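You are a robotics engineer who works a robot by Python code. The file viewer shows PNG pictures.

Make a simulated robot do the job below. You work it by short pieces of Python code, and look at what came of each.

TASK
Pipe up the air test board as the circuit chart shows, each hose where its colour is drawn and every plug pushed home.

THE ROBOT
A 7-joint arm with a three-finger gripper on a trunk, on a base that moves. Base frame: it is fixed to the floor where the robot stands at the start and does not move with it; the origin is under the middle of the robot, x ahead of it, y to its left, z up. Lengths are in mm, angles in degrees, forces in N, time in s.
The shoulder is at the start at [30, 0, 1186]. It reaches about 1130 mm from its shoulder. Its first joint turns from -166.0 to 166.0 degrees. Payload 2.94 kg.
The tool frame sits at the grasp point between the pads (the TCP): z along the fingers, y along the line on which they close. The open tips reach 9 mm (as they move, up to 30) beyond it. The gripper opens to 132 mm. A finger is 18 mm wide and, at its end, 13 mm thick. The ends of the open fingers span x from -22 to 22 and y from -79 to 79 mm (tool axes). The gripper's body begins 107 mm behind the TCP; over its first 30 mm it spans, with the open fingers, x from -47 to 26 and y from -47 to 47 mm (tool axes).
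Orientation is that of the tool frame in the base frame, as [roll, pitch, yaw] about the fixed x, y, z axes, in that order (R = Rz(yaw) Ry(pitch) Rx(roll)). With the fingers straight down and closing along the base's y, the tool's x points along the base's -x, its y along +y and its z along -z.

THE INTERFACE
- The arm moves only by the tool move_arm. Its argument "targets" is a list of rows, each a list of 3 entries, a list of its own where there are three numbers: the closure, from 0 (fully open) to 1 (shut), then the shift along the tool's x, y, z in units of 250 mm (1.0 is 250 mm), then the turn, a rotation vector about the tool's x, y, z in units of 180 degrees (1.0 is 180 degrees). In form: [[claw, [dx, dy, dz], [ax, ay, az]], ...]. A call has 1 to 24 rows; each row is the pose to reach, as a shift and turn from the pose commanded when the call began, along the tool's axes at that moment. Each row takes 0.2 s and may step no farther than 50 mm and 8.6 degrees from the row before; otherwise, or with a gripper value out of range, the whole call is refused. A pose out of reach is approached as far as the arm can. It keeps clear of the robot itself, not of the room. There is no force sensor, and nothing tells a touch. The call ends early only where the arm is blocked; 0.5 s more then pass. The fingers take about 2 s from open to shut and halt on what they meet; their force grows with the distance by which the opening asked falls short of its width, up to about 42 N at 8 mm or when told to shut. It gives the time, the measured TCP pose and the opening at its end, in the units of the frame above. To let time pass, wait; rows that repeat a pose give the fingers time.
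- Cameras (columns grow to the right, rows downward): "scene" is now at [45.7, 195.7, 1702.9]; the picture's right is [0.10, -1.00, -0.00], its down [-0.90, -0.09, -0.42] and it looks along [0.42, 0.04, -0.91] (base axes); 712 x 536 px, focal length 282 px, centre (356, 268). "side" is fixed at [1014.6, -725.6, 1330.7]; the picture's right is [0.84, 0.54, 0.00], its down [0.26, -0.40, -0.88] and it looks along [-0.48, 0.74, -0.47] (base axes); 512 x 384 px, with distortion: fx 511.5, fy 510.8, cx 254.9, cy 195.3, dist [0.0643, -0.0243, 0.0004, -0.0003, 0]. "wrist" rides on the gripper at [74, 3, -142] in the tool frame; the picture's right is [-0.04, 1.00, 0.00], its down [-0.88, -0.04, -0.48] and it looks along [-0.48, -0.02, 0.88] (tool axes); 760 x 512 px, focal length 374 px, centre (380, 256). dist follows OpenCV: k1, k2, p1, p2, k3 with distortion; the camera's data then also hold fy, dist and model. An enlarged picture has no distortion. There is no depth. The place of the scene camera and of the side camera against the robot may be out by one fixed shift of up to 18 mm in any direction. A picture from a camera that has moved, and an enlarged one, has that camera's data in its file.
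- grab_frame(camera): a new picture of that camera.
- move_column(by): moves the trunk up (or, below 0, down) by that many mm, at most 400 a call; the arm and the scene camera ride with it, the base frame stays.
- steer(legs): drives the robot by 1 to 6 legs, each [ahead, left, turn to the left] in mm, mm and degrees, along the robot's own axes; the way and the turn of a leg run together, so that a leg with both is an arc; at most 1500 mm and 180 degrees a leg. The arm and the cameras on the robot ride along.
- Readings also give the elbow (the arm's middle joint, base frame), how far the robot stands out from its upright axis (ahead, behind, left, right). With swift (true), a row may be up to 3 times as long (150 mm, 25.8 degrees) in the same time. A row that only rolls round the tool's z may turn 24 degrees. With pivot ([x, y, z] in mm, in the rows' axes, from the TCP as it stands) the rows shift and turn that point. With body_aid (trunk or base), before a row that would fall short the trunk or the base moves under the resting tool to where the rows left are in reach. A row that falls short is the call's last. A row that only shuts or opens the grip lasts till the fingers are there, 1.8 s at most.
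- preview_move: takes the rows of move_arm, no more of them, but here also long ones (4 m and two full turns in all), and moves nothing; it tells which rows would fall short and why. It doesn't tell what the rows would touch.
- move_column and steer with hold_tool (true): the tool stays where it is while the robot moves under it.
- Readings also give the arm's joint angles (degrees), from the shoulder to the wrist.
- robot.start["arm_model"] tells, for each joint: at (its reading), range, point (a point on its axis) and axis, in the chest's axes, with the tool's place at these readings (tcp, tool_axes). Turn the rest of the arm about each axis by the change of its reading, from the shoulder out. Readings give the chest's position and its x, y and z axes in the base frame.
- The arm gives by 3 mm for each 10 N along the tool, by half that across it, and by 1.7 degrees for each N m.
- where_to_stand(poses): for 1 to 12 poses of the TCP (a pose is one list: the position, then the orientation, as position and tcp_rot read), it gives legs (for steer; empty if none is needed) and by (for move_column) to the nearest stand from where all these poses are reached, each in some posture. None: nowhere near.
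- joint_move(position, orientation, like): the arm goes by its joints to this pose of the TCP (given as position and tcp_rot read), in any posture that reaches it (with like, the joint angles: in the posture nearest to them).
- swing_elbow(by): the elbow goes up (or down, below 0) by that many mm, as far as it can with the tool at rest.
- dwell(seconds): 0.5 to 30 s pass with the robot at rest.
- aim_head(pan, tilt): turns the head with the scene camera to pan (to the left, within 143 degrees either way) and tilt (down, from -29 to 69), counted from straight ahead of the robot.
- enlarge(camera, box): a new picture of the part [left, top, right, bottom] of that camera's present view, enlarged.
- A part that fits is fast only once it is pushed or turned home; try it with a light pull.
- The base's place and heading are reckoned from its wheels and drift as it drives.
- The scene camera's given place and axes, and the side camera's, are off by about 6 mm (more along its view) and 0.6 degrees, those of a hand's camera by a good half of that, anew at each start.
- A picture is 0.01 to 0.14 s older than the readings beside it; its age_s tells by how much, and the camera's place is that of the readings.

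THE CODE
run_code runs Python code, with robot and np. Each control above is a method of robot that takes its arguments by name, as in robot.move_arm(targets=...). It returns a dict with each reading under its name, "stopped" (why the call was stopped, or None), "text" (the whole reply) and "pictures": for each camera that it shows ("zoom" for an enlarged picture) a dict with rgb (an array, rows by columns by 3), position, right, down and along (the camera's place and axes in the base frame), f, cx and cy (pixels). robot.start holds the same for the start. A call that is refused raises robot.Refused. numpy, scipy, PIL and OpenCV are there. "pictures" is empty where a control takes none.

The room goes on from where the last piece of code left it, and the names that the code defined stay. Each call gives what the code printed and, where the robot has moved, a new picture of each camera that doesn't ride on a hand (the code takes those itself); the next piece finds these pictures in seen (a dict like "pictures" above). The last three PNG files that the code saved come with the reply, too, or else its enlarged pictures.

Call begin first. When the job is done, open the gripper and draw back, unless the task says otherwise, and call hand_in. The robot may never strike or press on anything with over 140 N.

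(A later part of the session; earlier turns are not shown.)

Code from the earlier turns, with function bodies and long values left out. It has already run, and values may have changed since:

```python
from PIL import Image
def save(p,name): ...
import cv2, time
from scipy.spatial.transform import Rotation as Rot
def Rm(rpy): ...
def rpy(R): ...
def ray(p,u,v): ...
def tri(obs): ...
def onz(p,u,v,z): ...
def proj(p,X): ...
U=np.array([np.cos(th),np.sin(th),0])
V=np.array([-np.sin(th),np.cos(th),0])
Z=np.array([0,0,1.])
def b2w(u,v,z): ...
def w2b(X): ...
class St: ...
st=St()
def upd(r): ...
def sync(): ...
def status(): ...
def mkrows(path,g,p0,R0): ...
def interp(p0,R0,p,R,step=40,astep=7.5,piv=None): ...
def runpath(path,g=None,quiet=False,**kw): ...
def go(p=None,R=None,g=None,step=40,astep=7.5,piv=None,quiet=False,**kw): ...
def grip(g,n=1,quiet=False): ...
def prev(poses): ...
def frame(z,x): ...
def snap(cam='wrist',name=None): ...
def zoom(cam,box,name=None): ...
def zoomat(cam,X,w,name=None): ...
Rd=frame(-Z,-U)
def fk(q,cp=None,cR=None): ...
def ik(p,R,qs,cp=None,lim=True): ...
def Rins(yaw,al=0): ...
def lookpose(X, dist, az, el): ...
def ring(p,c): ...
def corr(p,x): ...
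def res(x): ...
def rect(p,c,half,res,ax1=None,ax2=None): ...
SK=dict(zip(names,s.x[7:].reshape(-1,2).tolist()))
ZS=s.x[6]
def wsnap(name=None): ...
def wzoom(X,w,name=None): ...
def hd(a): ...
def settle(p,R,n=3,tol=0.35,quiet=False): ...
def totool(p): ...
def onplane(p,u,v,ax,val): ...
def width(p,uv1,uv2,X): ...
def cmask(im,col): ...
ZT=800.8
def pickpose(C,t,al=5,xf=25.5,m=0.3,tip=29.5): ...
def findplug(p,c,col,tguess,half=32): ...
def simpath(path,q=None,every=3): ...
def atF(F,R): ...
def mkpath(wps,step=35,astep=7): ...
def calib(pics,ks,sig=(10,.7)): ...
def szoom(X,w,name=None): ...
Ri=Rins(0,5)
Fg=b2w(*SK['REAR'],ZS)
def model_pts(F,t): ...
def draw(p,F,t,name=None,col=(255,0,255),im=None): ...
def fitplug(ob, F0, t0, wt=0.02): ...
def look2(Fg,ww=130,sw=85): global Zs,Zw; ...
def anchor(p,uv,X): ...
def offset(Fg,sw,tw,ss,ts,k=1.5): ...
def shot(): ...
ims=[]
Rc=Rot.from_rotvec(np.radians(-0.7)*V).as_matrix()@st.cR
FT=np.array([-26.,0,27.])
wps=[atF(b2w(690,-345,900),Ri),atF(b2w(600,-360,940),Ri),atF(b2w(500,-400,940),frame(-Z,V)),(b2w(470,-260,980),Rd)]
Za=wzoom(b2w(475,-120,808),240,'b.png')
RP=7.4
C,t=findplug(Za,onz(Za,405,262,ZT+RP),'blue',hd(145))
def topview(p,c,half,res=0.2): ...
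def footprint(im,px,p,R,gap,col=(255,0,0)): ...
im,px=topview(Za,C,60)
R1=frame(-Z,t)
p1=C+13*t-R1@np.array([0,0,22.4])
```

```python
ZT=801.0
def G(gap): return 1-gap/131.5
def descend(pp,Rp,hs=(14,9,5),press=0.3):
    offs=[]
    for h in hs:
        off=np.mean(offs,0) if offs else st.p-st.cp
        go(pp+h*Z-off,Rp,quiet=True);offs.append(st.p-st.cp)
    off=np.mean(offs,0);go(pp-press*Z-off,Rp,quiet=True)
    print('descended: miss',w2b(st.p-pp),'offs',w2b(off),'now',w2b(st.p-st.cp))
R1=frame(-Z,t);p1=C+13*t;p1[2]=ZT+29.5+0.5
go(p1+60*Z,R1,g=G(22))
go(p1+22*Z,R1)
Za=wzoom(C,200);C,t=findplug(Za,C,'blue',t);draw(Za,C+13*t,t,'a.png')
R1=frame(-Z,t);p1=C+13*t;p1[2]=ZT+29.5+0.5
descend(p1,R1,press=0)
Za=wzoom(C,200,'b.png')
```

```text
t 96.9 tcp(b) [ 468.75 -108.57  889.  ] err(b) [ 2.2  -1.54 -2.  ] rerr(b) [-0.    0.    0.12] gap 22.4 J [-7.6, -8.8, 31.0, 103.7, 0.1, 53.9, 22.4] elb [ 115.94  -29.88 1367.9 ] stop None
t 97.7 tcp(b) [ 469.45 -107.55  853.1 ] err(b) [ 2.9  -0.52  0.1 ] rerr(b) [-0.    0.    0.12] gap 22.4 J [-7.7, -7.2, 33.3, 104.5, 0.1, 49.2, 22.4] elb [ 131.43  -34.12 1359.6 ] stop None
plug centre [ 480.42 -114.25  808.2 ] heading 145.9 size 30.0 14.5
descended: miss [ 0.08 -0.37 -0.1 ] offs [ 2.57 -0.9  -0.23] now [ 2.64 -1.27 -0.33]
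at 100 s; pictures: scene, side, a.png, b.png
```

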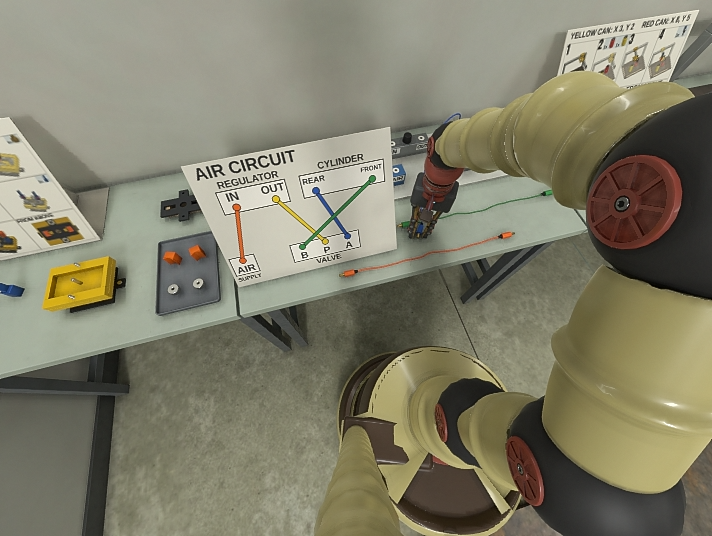

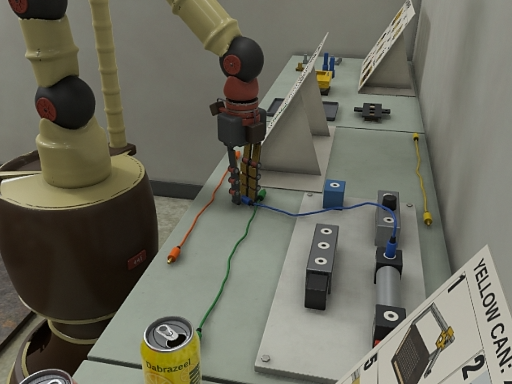

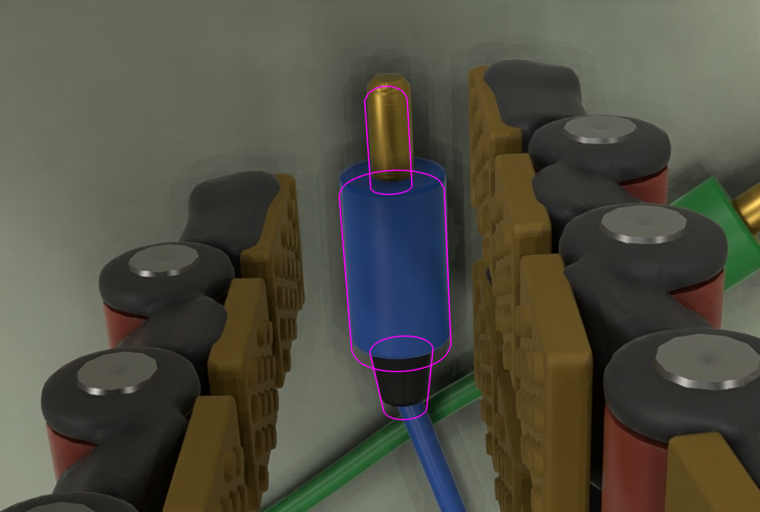

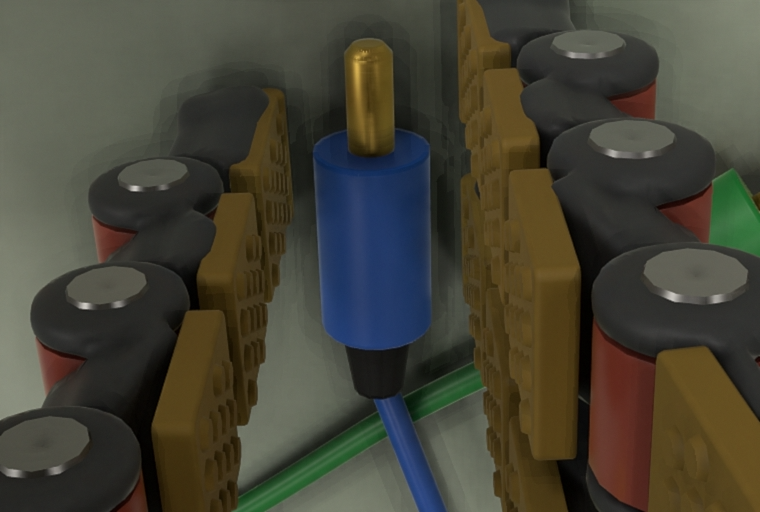

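```python
grip(1.0,2)
go(st.cp+25*Z+8*hd(-35))
Za=wzoom(st.p+25*st.R[:,2],200,'a.png')
wps=[(b2w(510,-170,990),frame(-Z,hd(150))),(b2w(530,-220,1110),frame(-Z,hd(165))),(b2w(535,-390,1130),frame(-Z,hd(215))),(b2w(548,-505,1060),frame(-Z,hd(255)))]
runpath(mkpath(wps,step=30))
W=wsnap('b.png')
```

```text
t 101.5 tcp(b) [ 469.35 -107.51  830.7 ] err(b) [ 2.26 -1.45 -0.53] rerr(b) [0.03 0.22 0.11] gap 14.9 J [-7.9, -6.0, 34.7, 104.7, 0.0, 46.6, 21.7] elb [ 146.61  -38.03 1355.9 ] stop None
t 102.2 tcp(b) [ 477.64 -112.5   857.3 ] err(b) [ 3.99 -1.85  1.07] rerr(b) [0.03 0.22 0.11] gap 14.9 J [-7.4, -6.2, 32.8, 103.2, 0.0, 50.2, 21.2] elb [ 137.99  -35.69 1360.7 ] stop None
t 108.5 tcp(b) [ 546.62 -503.94 1059.4 ] err(b) [-1.38  1.06 -0.6 ] rerr(b) [ 0.19 -0.05 -0.4 ] gap 14.9 J [23.5, 32.7, 7.9, 48.8, 0.1, 90.3, -118.5] elb [ 243.25 -215.48 1286.6 ] stop None
at 109 s; pictures: scene, side, a.png, b.png
```

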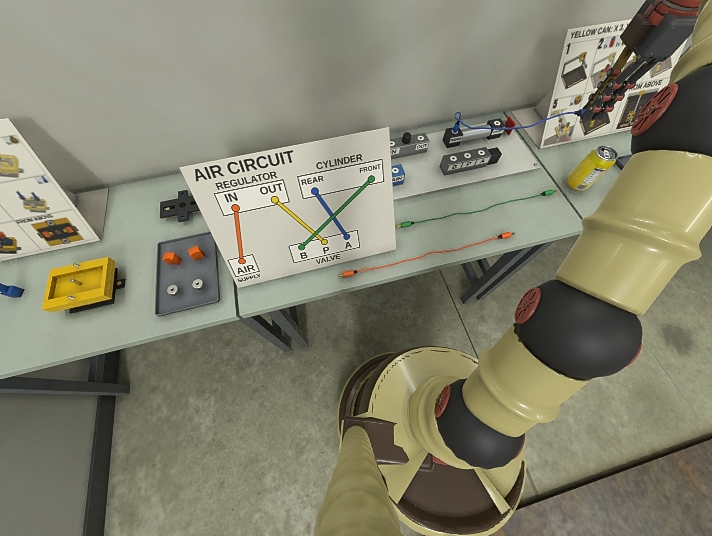

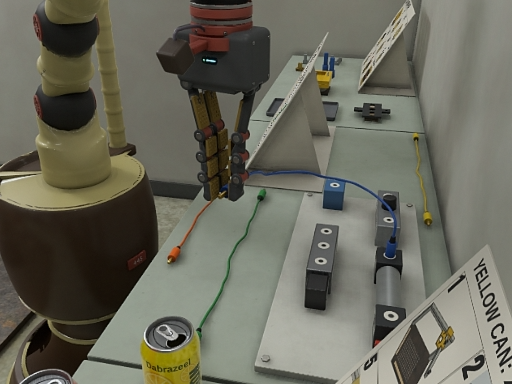

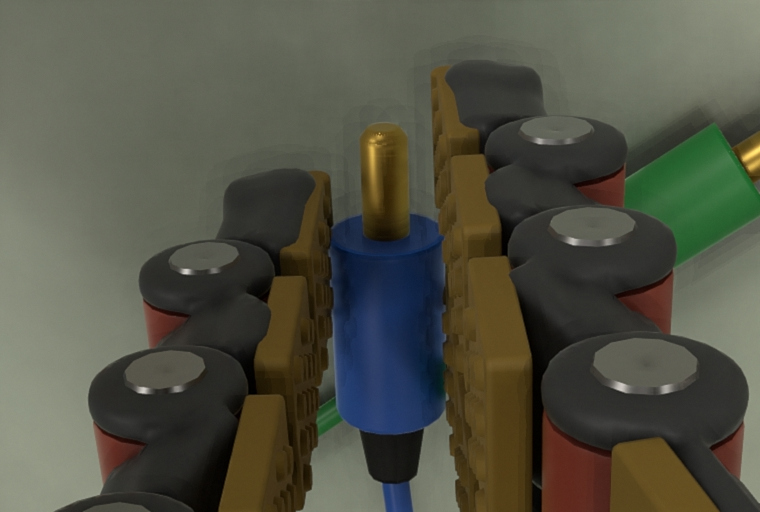

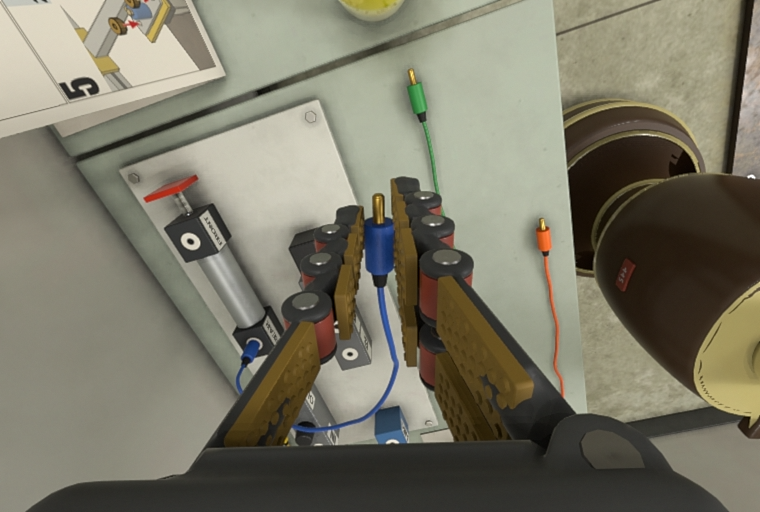

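```python
R2=frame(-Z,hd(245))
runpath(mkpath([(b2w(560,-585,1130),R2)],step=25))
W=wsnap('a.png')
runpath(mkpath([(b2w(540,-530,1080),R2),(b2w(546,-505,1000),frame(-Z,hd(255))),(b2w(548,-500,880),frame(-Z,hd(262)))],step=25))
W=wsnap('b.png')
```

```text
!! STOP clock: 110.0
position: [717.6, -333.2, 1103.7]
tcp_rot: [-179.9, 0.3, -91.0]
finger_gap: 14.9
joint angles: [26.1, 59.3, -6.9, 13.8, 0.5, 113.5, -115.1]
elbow: [385.4, -175.0, 1173.8]
out of reach, approached as far as the arm can: row 4 (row 4: joint 6 at its end (1 is at the shoulder); short by 18.0 mm and 2.0 degrees)
joints allow a turn about the tool's z of: [280.0, -50.0]
trunk travel left (down, up): [-20.0, 520.0]
robot x, y, heading: [-1.1, -2.1, -0.0]
stands out: [776.0, 270.0, 276.0, 430.0]
chest position: [5.5, -2.0, 955.5]
chest axes: [[1.0, 0.0, -0.006], [0.0, 1.0, 0.0016], [0.006, -0.0016, 1.0]]
head pan, tilt: [5.5, 64.8]
t 110.0 tcp(b) [ 557.43 -561.47 1103.7 ] err(b) [ -2.57  23.53 -26.3 ] rerr(b) [ 0.24 -0.21  3.7 ] gap 14.9 J [26.1, 59.3, -6.9, 13.8, 0.5, 113.5, -115.1] elb [ 300.75 -297.84 1173.8 ] stop None
Traceback (most recent call last):
  File "code33", line 3, in <module>
    runpath(mkpath([(b2w(560,-585,1130),R2)],step=25))
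    ~~~~~~~^^^^^^^^^^^^^^^^^^^^^^^^^^^^^^^^^^^^^^^^^^^
  File "code3", line 34, in runpath
    print('!! STOP',r['text']); status(); sync(); raise RuntimeError('stopped')
                                                  ^^^^^^^^^^^^^^^^^^^^^^^^^^^^^
RuntimeError: stopped
at 110 s; pictures: scene, side
```

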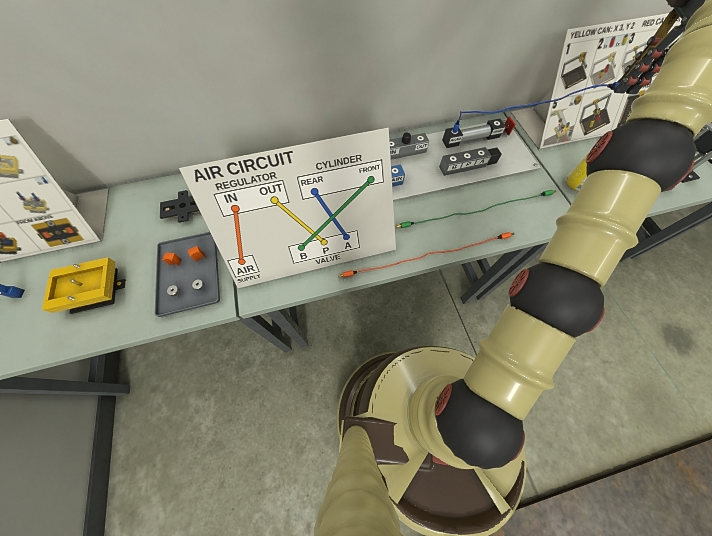

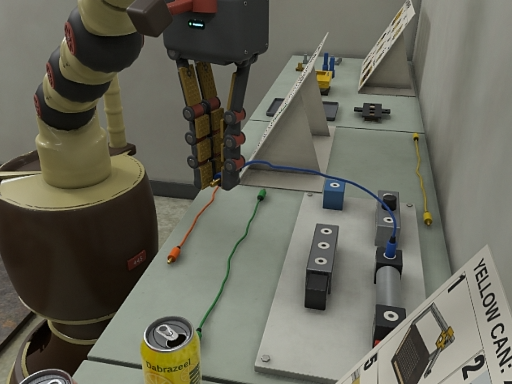

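```python
runpath(mkpath([(b2w(540,-535,1050),R2),(b2w(546,-520,980),frame(-Z,hd(250))),(b2w(548,-515,870),frame(-Z,hd(258)))],step=25))
W=wsnap('b.png')
```

```text
t 113.0 tcp(b) [ 545.13 -511.71  867.4 ] err(b) [-2.87  3.29 -2.6 ] rerr(b) [ 0.22  0.06 -0.1 ] gap 14.9 J [24.0, 32.6, 15.3, 62.5, 0.2, 69.5, -122.3] elb [ 250.33 -229.5  1246.3 ] stop None
at 113 s; pictures: scene, side, b.png
```

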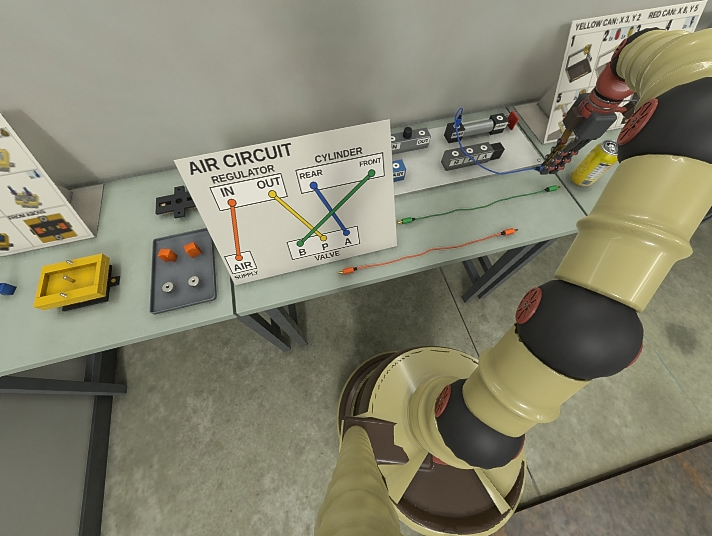

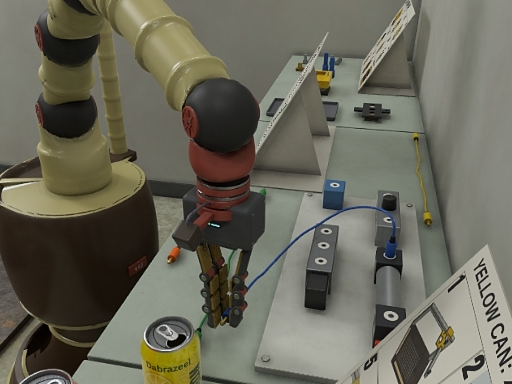

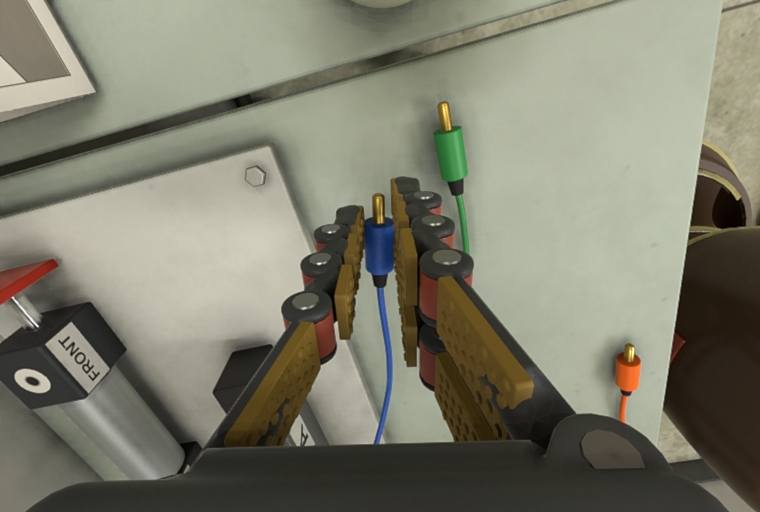

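```python
R2=st.cR.copy();p2=b2w(548,-510,ZT+30.3)
descend(p2,R2,hs=(16,7),press=0)
grip(G(26),2)
Za=wzoom(st.p+25*st.R[:,2],240,'a.png')
go(st.cp+70*Z,step=25)
W=wsnap('b.png')
```

```text
descended: miss [-0.49  2.42  0.3 ] offs [-0.25  2.75 -2.4 ] now [-0.74  5.18 -2.1 ]
t 116.7 tcp(b) [ 547.22 -509.81  831.8 ] err(b) [-1.03  2.94 -1.9 ] rerr(b) [-0.12 -0.08  0.  ] gap 26.2 J [23.5, 33.0, 17.2, 63.9, 0.0, 65.4, -121.8] elb [ 258.29 -231.6  1235.4 ] stop None
t 117.9 tcp(b) [ 547.96 -509.24  901.7 ] err(b) [-0.28  3.52 -2.  ] rerr(b) [-0.1   0.02  0.  ] gap 26.2 J [23.6, 31.6, 13.8, 61.5, 0.0, 72.7, -121.9] elb [ 249.22 -220.67 1255.2 ] stop None
at 118 s; pictures: scene, side, a.png, b.png
```

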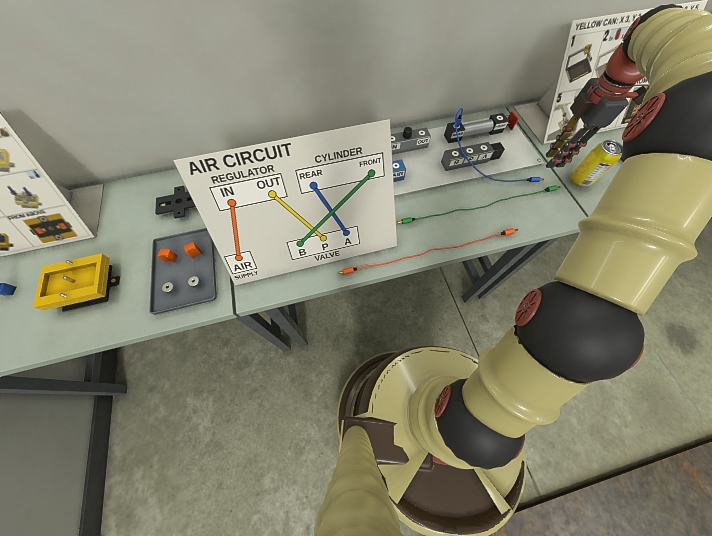

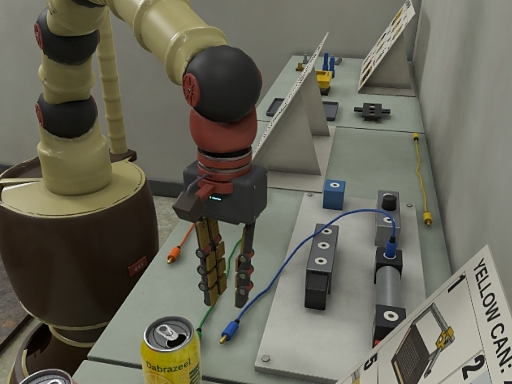

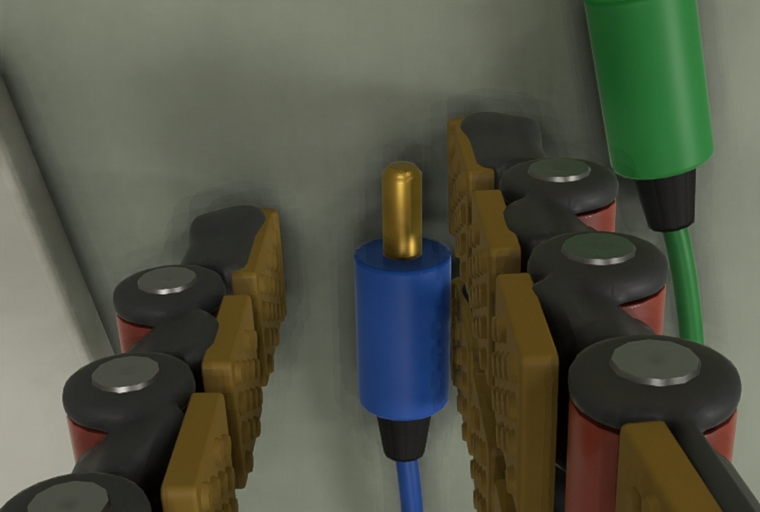

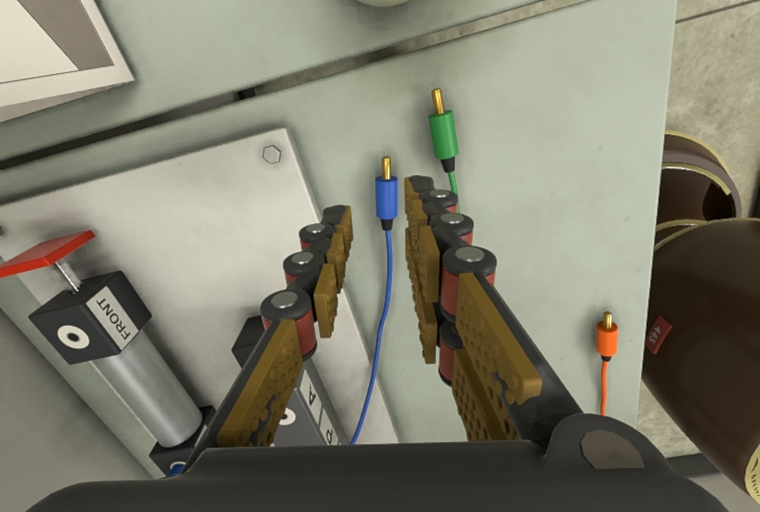

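```python
C,t=findplug(W,onz(W,386,197,ZT+RP),'blue',hd(258))
pp,Rp=pickpose(C,t)
go(st.cp+20*Z,frame(-Z,hd(170)),quiet=True)
def approach(C,t,col,gap=26,h=24,**kw):
    pp,Rp=pickpose(C,t,**kw)
    go(pp+70*Z,Rp,g=G(gap),quiet=True)
    go(pp+h*Z-(st.p-st.cp),Rp,quiet=True)
    Za=wzoom(C,200);C,t=findplug(Za,C,col,t);draw(Za,C+13*t,t,'a.png')
    return C,t
C,t=approach(C,t,'blue')
pp,Rp=pickpose(C,t,m=0.0)
descend(pp,Rp)
def inhand(col,name='b.png'):
    Za=wzoom(st.p+st.R@np.array([-13,0,26]),170)
    C2,t2=findplug(Za,C,col,t);draw(Za,C2+13*t2,t2,name);print('F in tool',st.R.T@(C2+13*t2-st.p),st.R.T@t2);return C2,t2
inhand('blue');status()
```

```text
plug centre [ 545.7  -495.24  808.4 ] heading -102.9 size 29.4 14.0
plug centre [ 545.4  -496.14  808.4 ] heading -103.2 size 29.4 14.4
descended: miss [ 0.26  1.11 -1.61] offs [-0.2   3.56 -2.4 ] now [ 0.06  4.67 -3.71]
plug centre [ 546.4  -496.65  808.4 ] heading -103.3 size 30.0 14.4
F in tool [-27.08   1.15  24.7 ] [-1.    0.    0.09]
t 126.8 tcp(b) [ 549.02 -480.73  830.7 ] err(b) [ 0.06  4.67 -3.71] rerr(b) [ 0.1  -0.02 -0.2 ] gap 26.2 J [20.2, 27.7, 20.3, 69.0, -5.0, 60.4, 65.2] elb [ 256.94 -204.12 1252.8 ] stop None
at 127 s; pictures: scene, side, a.png, b.png
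```

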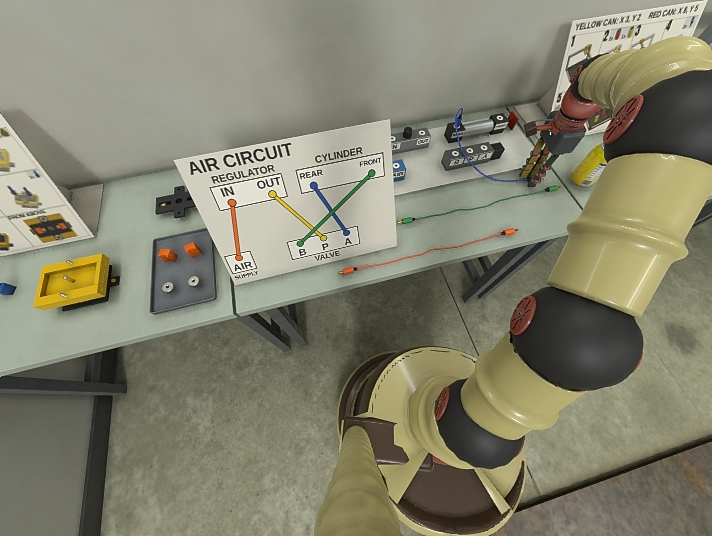

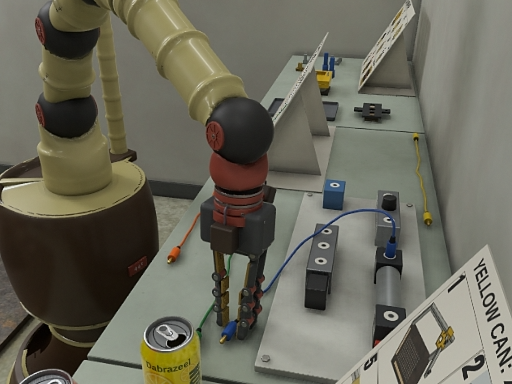

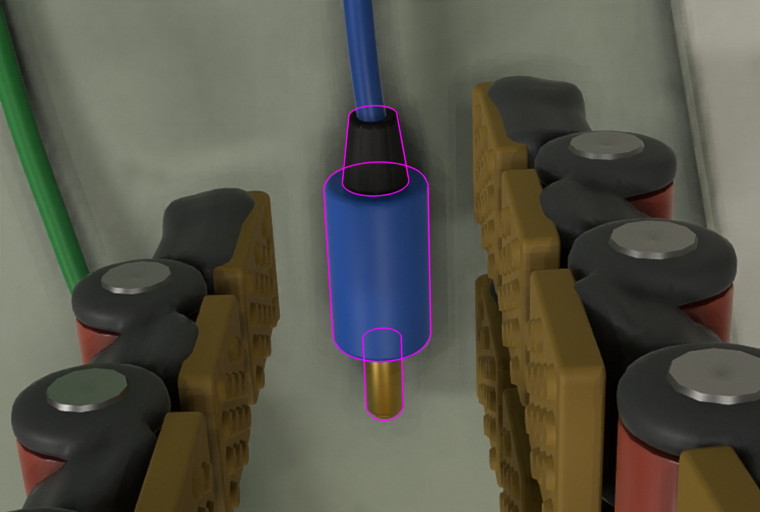

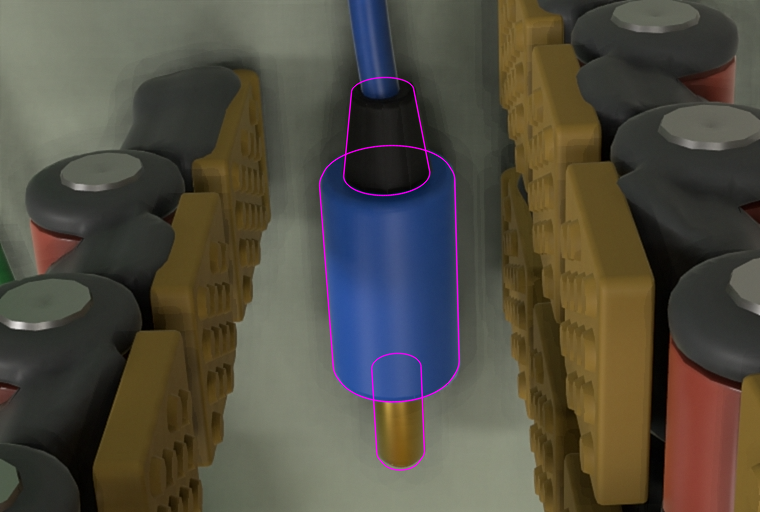

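```python
def inhand(col,name='b.png',zc=832.5):
    Za=wzoom(st.p+st.R@np.array([-13,0,26]),170)
    dz=(zc-st.p[2])*Z;Za['position']=Za['position']+dz
    C2,t2=findplug(Za,C,col,t);draw(Za,C2+13*t2,t2,name);f=st.R.T@(C2+13*t2-st.p-dz);print('F in tool',f,st.R.T@t2);return f
f=inhand('blue')
go(st.cp+(-26-f[0])*t+f[1]*st.R[:,1]-0.5*Z)
go(st.cp-1.0*Z);go(st.cp+0.7*Z)
f=inhand('blue','a.png')
grip(1.0,2)
go(st.cp+25*Z)
Zf=wzoom(st.p+st.R@np.array([-13,0,26]),150,'b.png')
```

```text
plug centre [ 546.04 -497.94  808.4 ] heading -103.3 size 30.4 14.6
F in tool [-28.26   1.11  26.61] [-1.    0.    0.09]
t 127.4 tcp(b) [ 550.63 -483.57  831.5 ] err(b) [ 1.12  4.29 -2.41] rerr(b) [ 0.1  -0.02 -0.2 ] gap 26.2 J [20.3, 28.1, 20.1, 68.5, -4.9, 60.6, 65.1] elb [ 257.93 -204.06 1252.2 ] stop None
t 127.7 tcp(b) [ 548.9 -482.5  830.7] err(b) [-0.62  5.36 -2.21] rerr(b) [-0.  -0.  -0.2] gap 26.4 J [20.3, 28.0, 20.2, 68.7, -4.9, 60.4, 65.0] elb [ 257.93 -204.06 1252.2 ] stop None
t 128.3 tcp(b) [ 550.81 -483.95  831.2 ] err(b) [ 1.29  3.91 -2.41] rerr(b) [ 0.1  -0.02 -0.2 ] gap 26.1 J [20.4, 28.2, 20.1, 68.6, -4.9, 60.6, 64.9] elb [ 252.1  -207.13 1253.2 ] stop None
plug centre [ 544.73 -497.19  808.4 ] heading -103.7 size 30.1 14.5
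F in tool [-25.13  -2.92  26.34] [-1.   -0.01  0.09]
t 129.6 tcp(b) [ 550.72 -483.92  831.3 ] err(b) [ 1.2   3.94 -2.31] rerr(b) [ 0.1  -0.02 -0.2 ] gap 14.5 J [20.4, 28.2, 20.1, 68.5, -4.8, 60.6, 64.9] elb [ 252.1  -207.13 1253.2 ] stop None
t 130.3 tcp(b) [ 547.85 -484.46  855.4 ] err(b) [-1.67  3.4  -3.21] rerr(b) [ 0.19 -0.05 -0.1 ] gap 14.5 J [20.5, 27.6, 18.9, 67.8, -4.7, 63.2, 64.6] elb [ 249.28 -205.23 1259.5 ] stop None
at 130 s; pictures: scene, side, a.png, b.png
```

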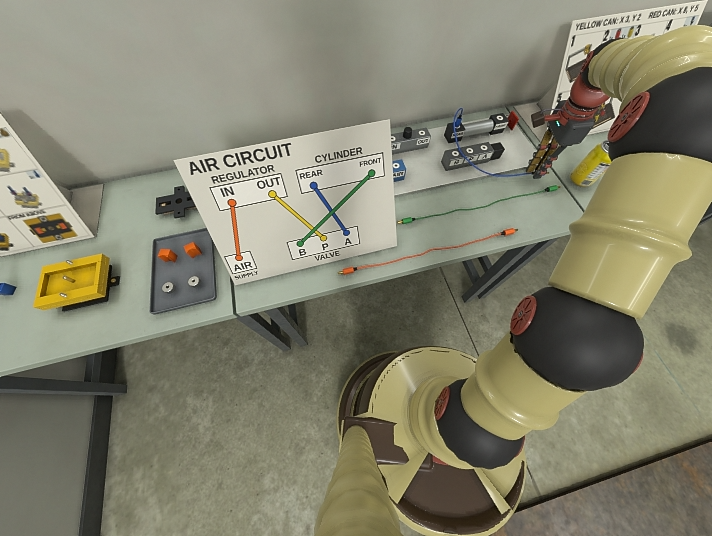

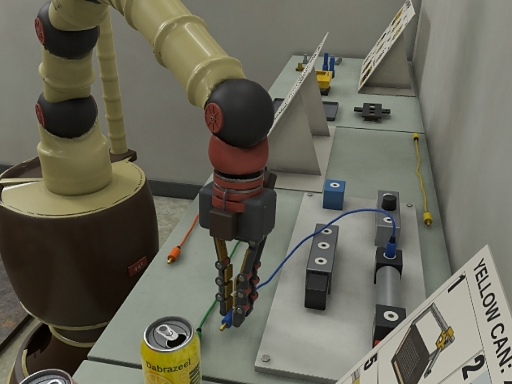

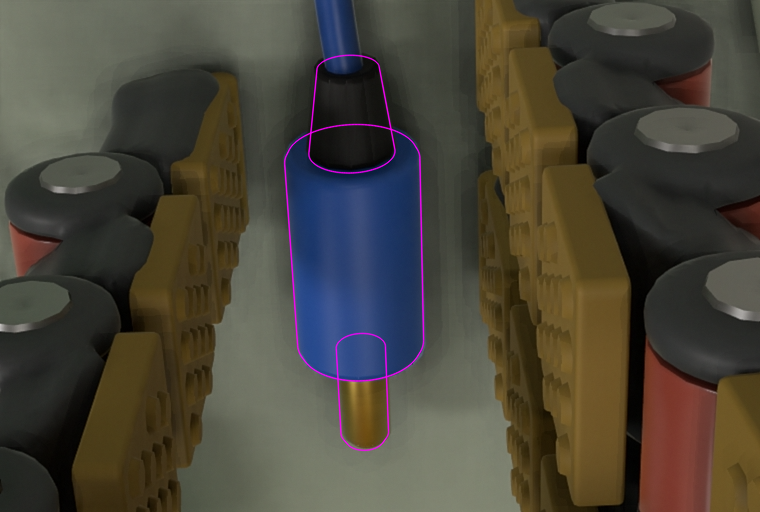

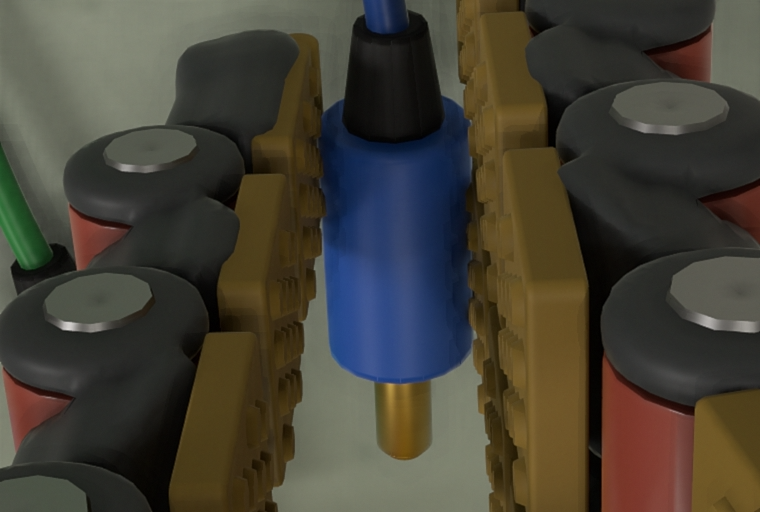

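```python
FT=np.array([-25.5,0,26.5])
wps=[atF(b2w(550,-520,960),Rp),atF(b2w(600,-545,1010),Rins(0,5))]
path=mkpath(wps,step=30)
runpath(path)
W=wsnap('a.png');snap('scene','b.png')
runpath(mkpath([atF(b2w(650,-480,950),Rins(0,5))],step=25))
W=wsnap('c.png')
```

```text
t 135.2 tcp(b) [ 574.76 -540.26 1035.  ] err(b) [-1.06  4.74 -2.71] rerr(b) [ 0.07 -0.2  -0.1 ] gap 14.5 J [42.0, 14.7, 30.2, 83.1, 104.3, 65.4, 49.8] elb [ 140.48 -227.25 1283.9 ] stop None
t 136.7 tcp(b) [ 624.96 -476.62  974.2 ] err(b) [-0.86  3.38 -3.51] rerr(b) [ 0.03 -0.   -0.1 ] gap 14.5 J [34.6, 13.8, 35.3, 86.8, 113.7, 62.7, 39.6] elb [ 170.97 -214.01 1269.  ] stop None
at 137 s; pictures: scene, side, a.png, b.png, c.png
```

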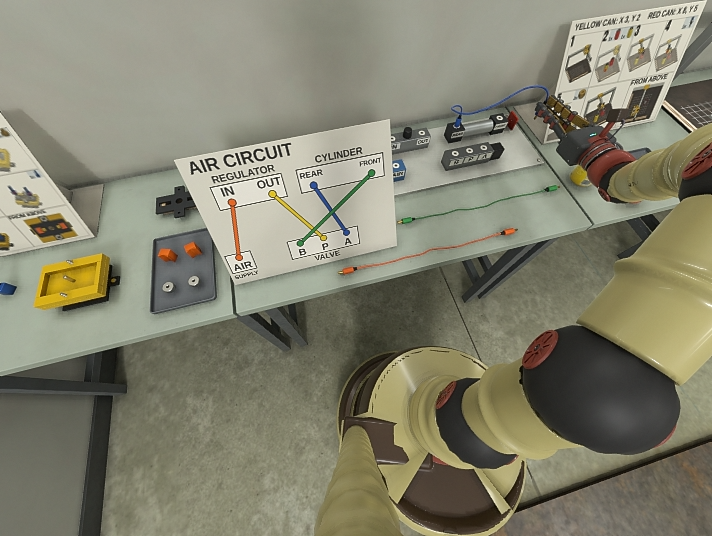

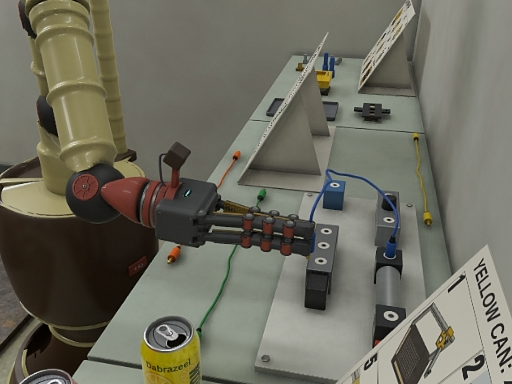

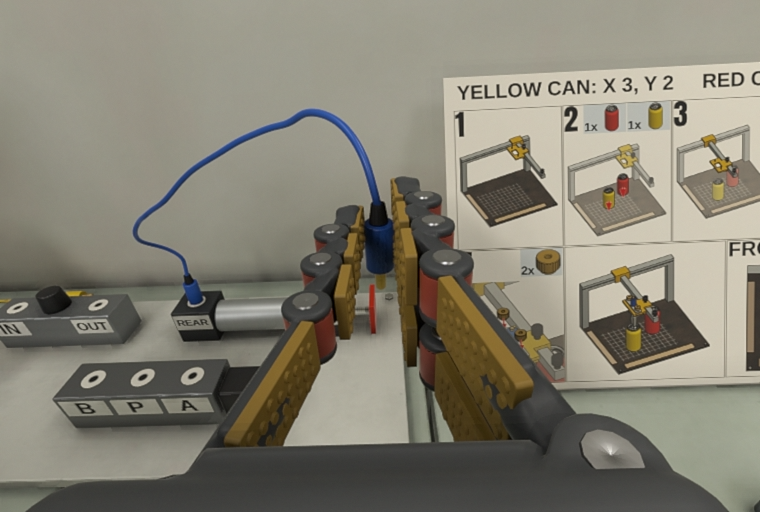

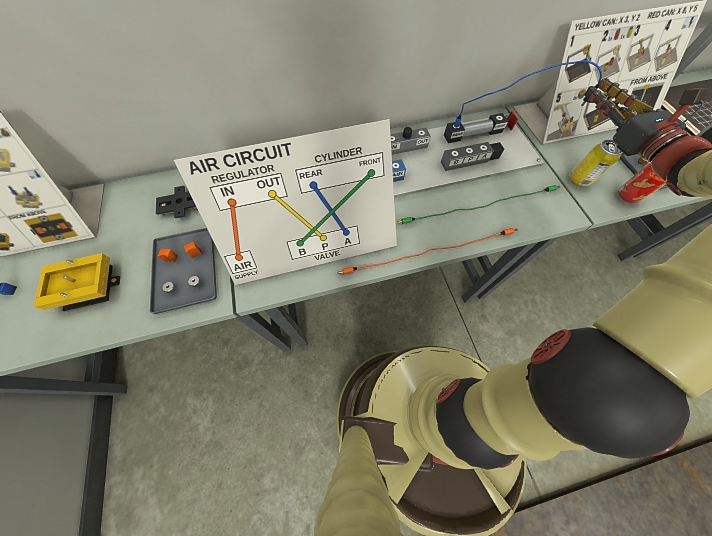

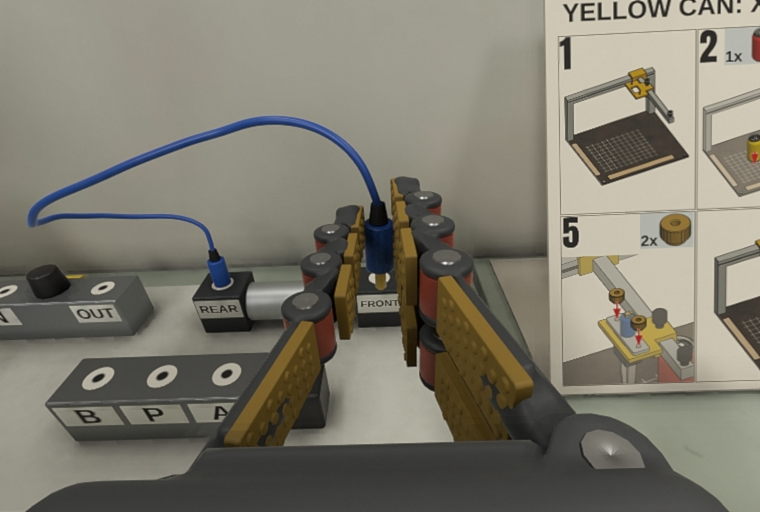

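```python
def above(k,Ri,h=18):
    global Fg
    Fg=b2w(*SK[k],ZS)
    p,R=atF(Fg+45*Z,Ri);go(p-(st.p-st.cp),R,step=25,quiet=True,piv=FT)
    o1=st.p-st.cp
    p,R=atF(Fg+30*Z,Ri);go(p-o1,R,quiet=True);o2=st.p-st.cp
    p,R=atF(Fg+h*Z,Ri);go(p-(o1+o2)/2,R)
    look2(Fg);print('F',w2b(st.p+st.R@FT-Fg))
Ri=Rins(0,5)
above('A',Ri);W=wsnap('c.png')
```

```text
t 139.5 tcp(b) [ 635.58 -366.04  900.6 ] err(b) [-1.78  4.78 -1.34] rerr(b) [ 0.02 -0.    0.1 ] gap 14.5 J [26.2, 9.4, 44.1, 95.4, 126.8, 64.9, 24.5] elb [ 192.72 -182.6  1255.8 ] stop None
F [ 0.31  1.28 17.85]
at 140 s; pictures: scene, side, a.png, b.png, c.png
```

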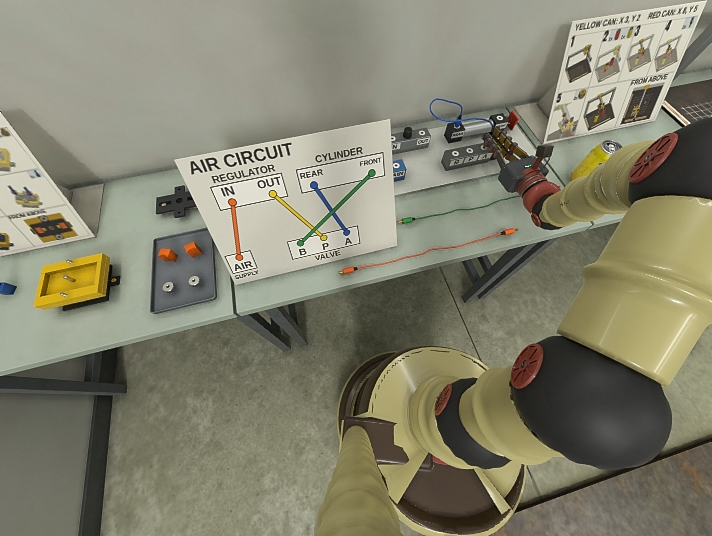

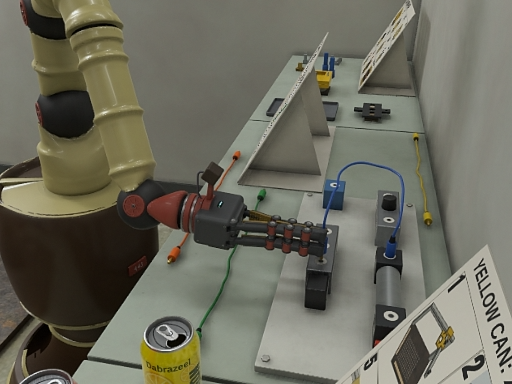

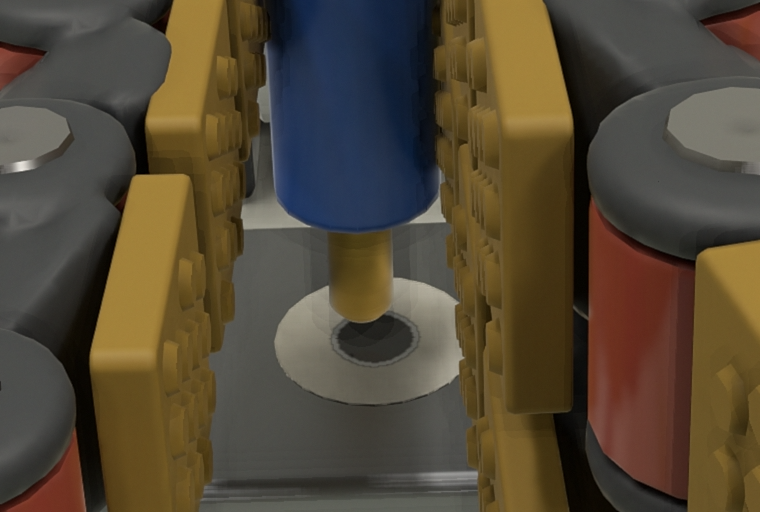

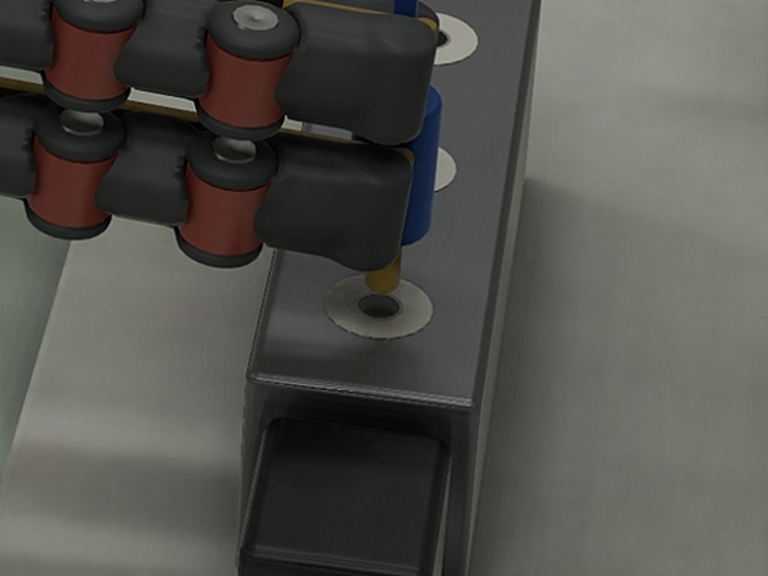

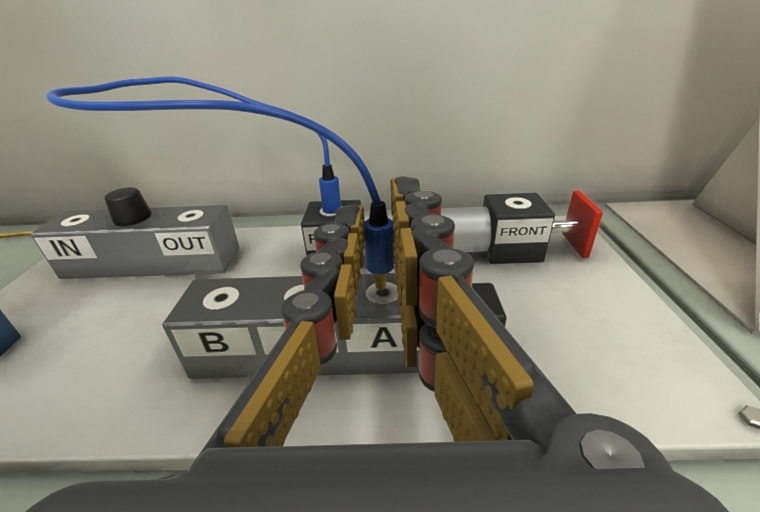

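```python
d=offset(Fg,(374,339),(361,293),(379,306),(382,278))
go(st.cp-d*[1,1,0]-(d[2]-4)*Z)
off0=st.p-st.cp; cz0=st.cp[2]   # tip ball 4 mm above the port: F about 15.3 above
def push(depths,stop=13):
    ims=[]
    for dz in depths:
        go(st.cp*[1,1,0]+(cz0-dz)*Z,quiet=True)
        e=w2b(st.p-st.cp-off0);re=w2b(Rot.from_matrix(st.R@st.cR.T).as_rotvec(degrees=True))
        print('cmd',dz,'give',e.round(1),'rot',re.round(1),'Fz',round((st.p+st.R@FT)[2]-ZS,1))
        ims.append(zoom('wrist',[320,225,440,306])['rgb'][:,230:530])
        if e[2]>stop:break
    Image.fromarray(np.clip(np.hstack(ims[-4:])*1.4,0,255).astype('uint8')).save('c.png')
push([3,6,9,12])
look2(Fg)
```

```text
tip ball rel. to port [0.12 0.97 5.34] [0.07, 0.07]
t 140.5 tcp(b) [ 636.3  -368.44  898.7 ] err(b) [-0.95  3.36 -1.9 ] rerr(b) [0.02 0.1  0.1 ] gap 14.5 J [26.3, 9.5, 44.1, 95.3, 126.7, 64.9, 24.5] elb [ 193.77 -186.4  1256.7 ] stop None
cmd 3 give [0.4 1.1 0. ] rot [0.1 0.1 0.2] Fz 12.9
cmd 6 give [-0.2  0.9 -0.3] rot [-0.  -0.   0.2] Fz 9.6
cmd 9 give [ 0.7 -0.1  2.2] rot [ 0.  -0.2  0.2] Fz 9.2
cmd 12 give [-0.6  0.2  2.8] rot [-0.1 -0.1  0.1] Fz 6.8
at 142 s; pictures: scene, side, c.png, a.png, b.png
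```

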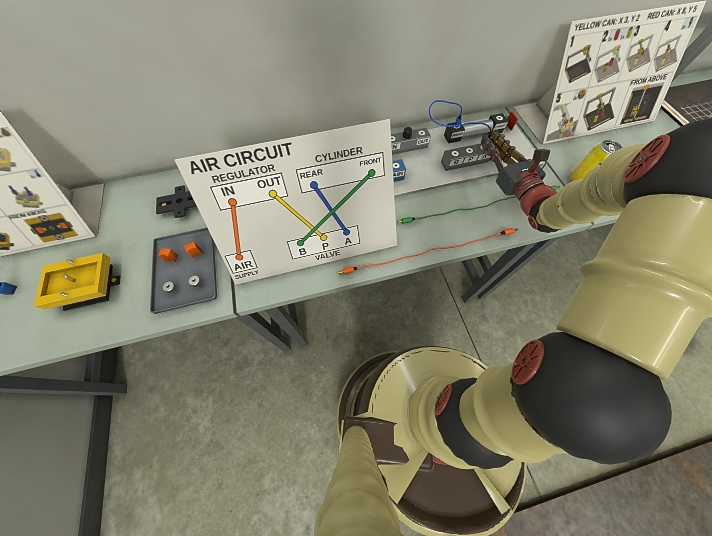

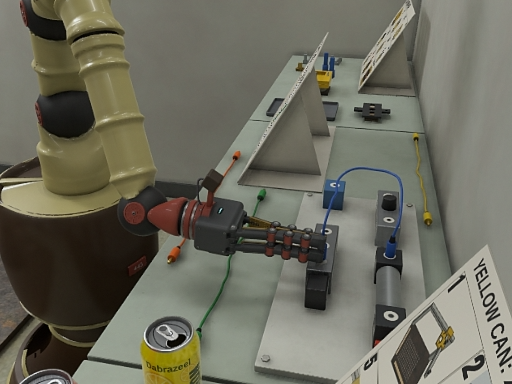

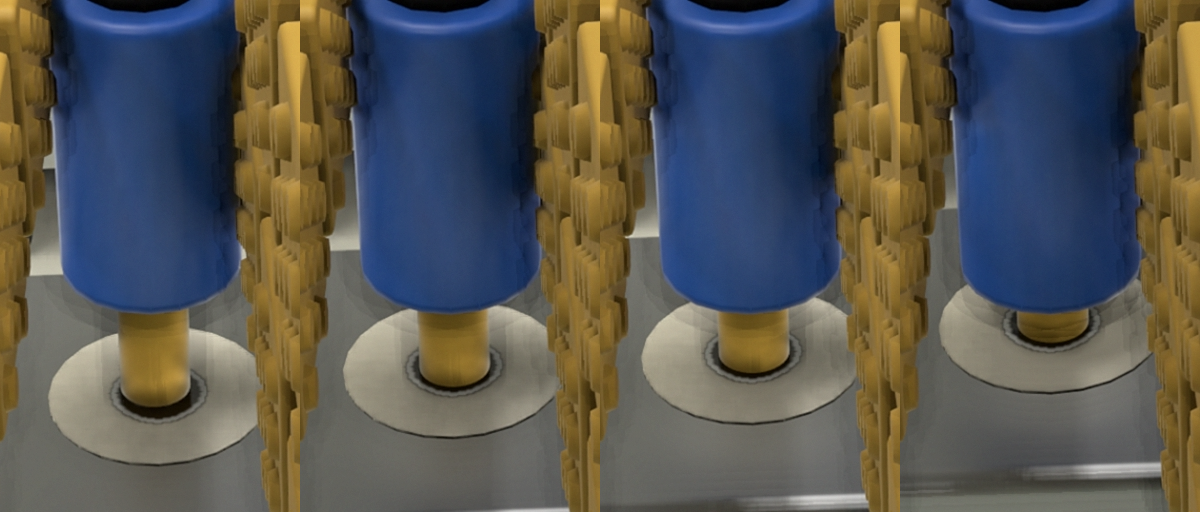

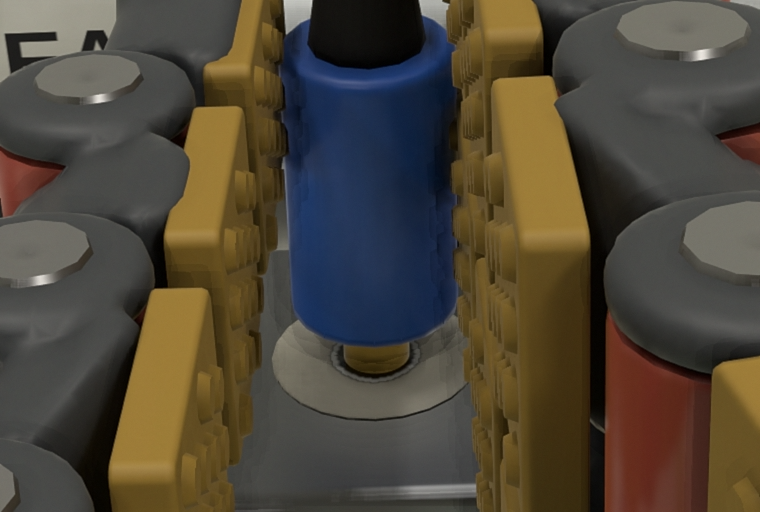

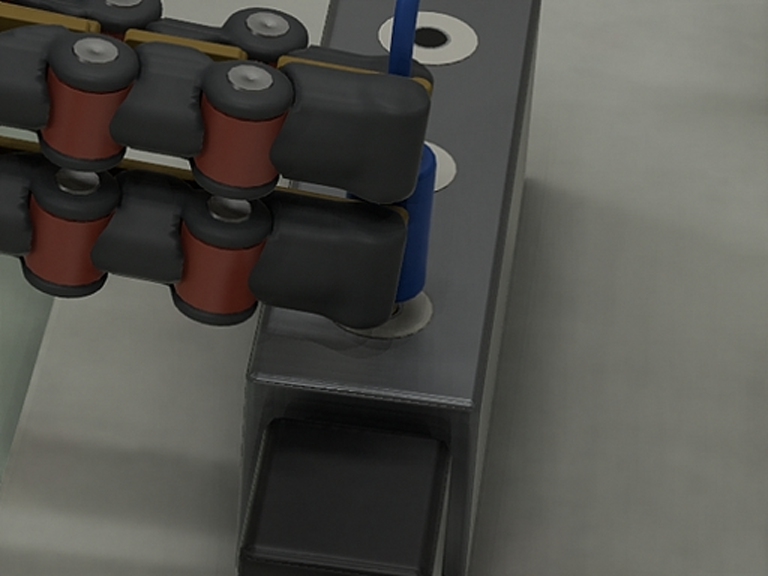

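```python
push([15,18,21,23,25,27],stop=10.5)
look2(Fg)
```

```text
cmd 15 give [-0.1  0.4  2.6] rot [-0.1 -0.4  0.3] Fz 3.7
cmd 18 give [-1.1  0.7  6.1] rot [-0.3 -0.6  0.1] Fz 4.3
cmd 21 give [ 0.2 -0.4  5.3] rot [-0.2 -0.7  0.3] Fz 0.5
cmd 23 give [0.7 0.8 6.4] rot [-0.2 -0.7  0.2] Fz -0.4
cmd 25 give [0.5 0.9 8.2] rot [-0.3 -1.1  0.1] Fz -0.4
cmd 27 give [ 0.5  0.9 10.1] rot [-0.3 -1.3  0.1] Fz -0.4
at 146 s; pictures: scene, side, c.png, a.png, b.png
```

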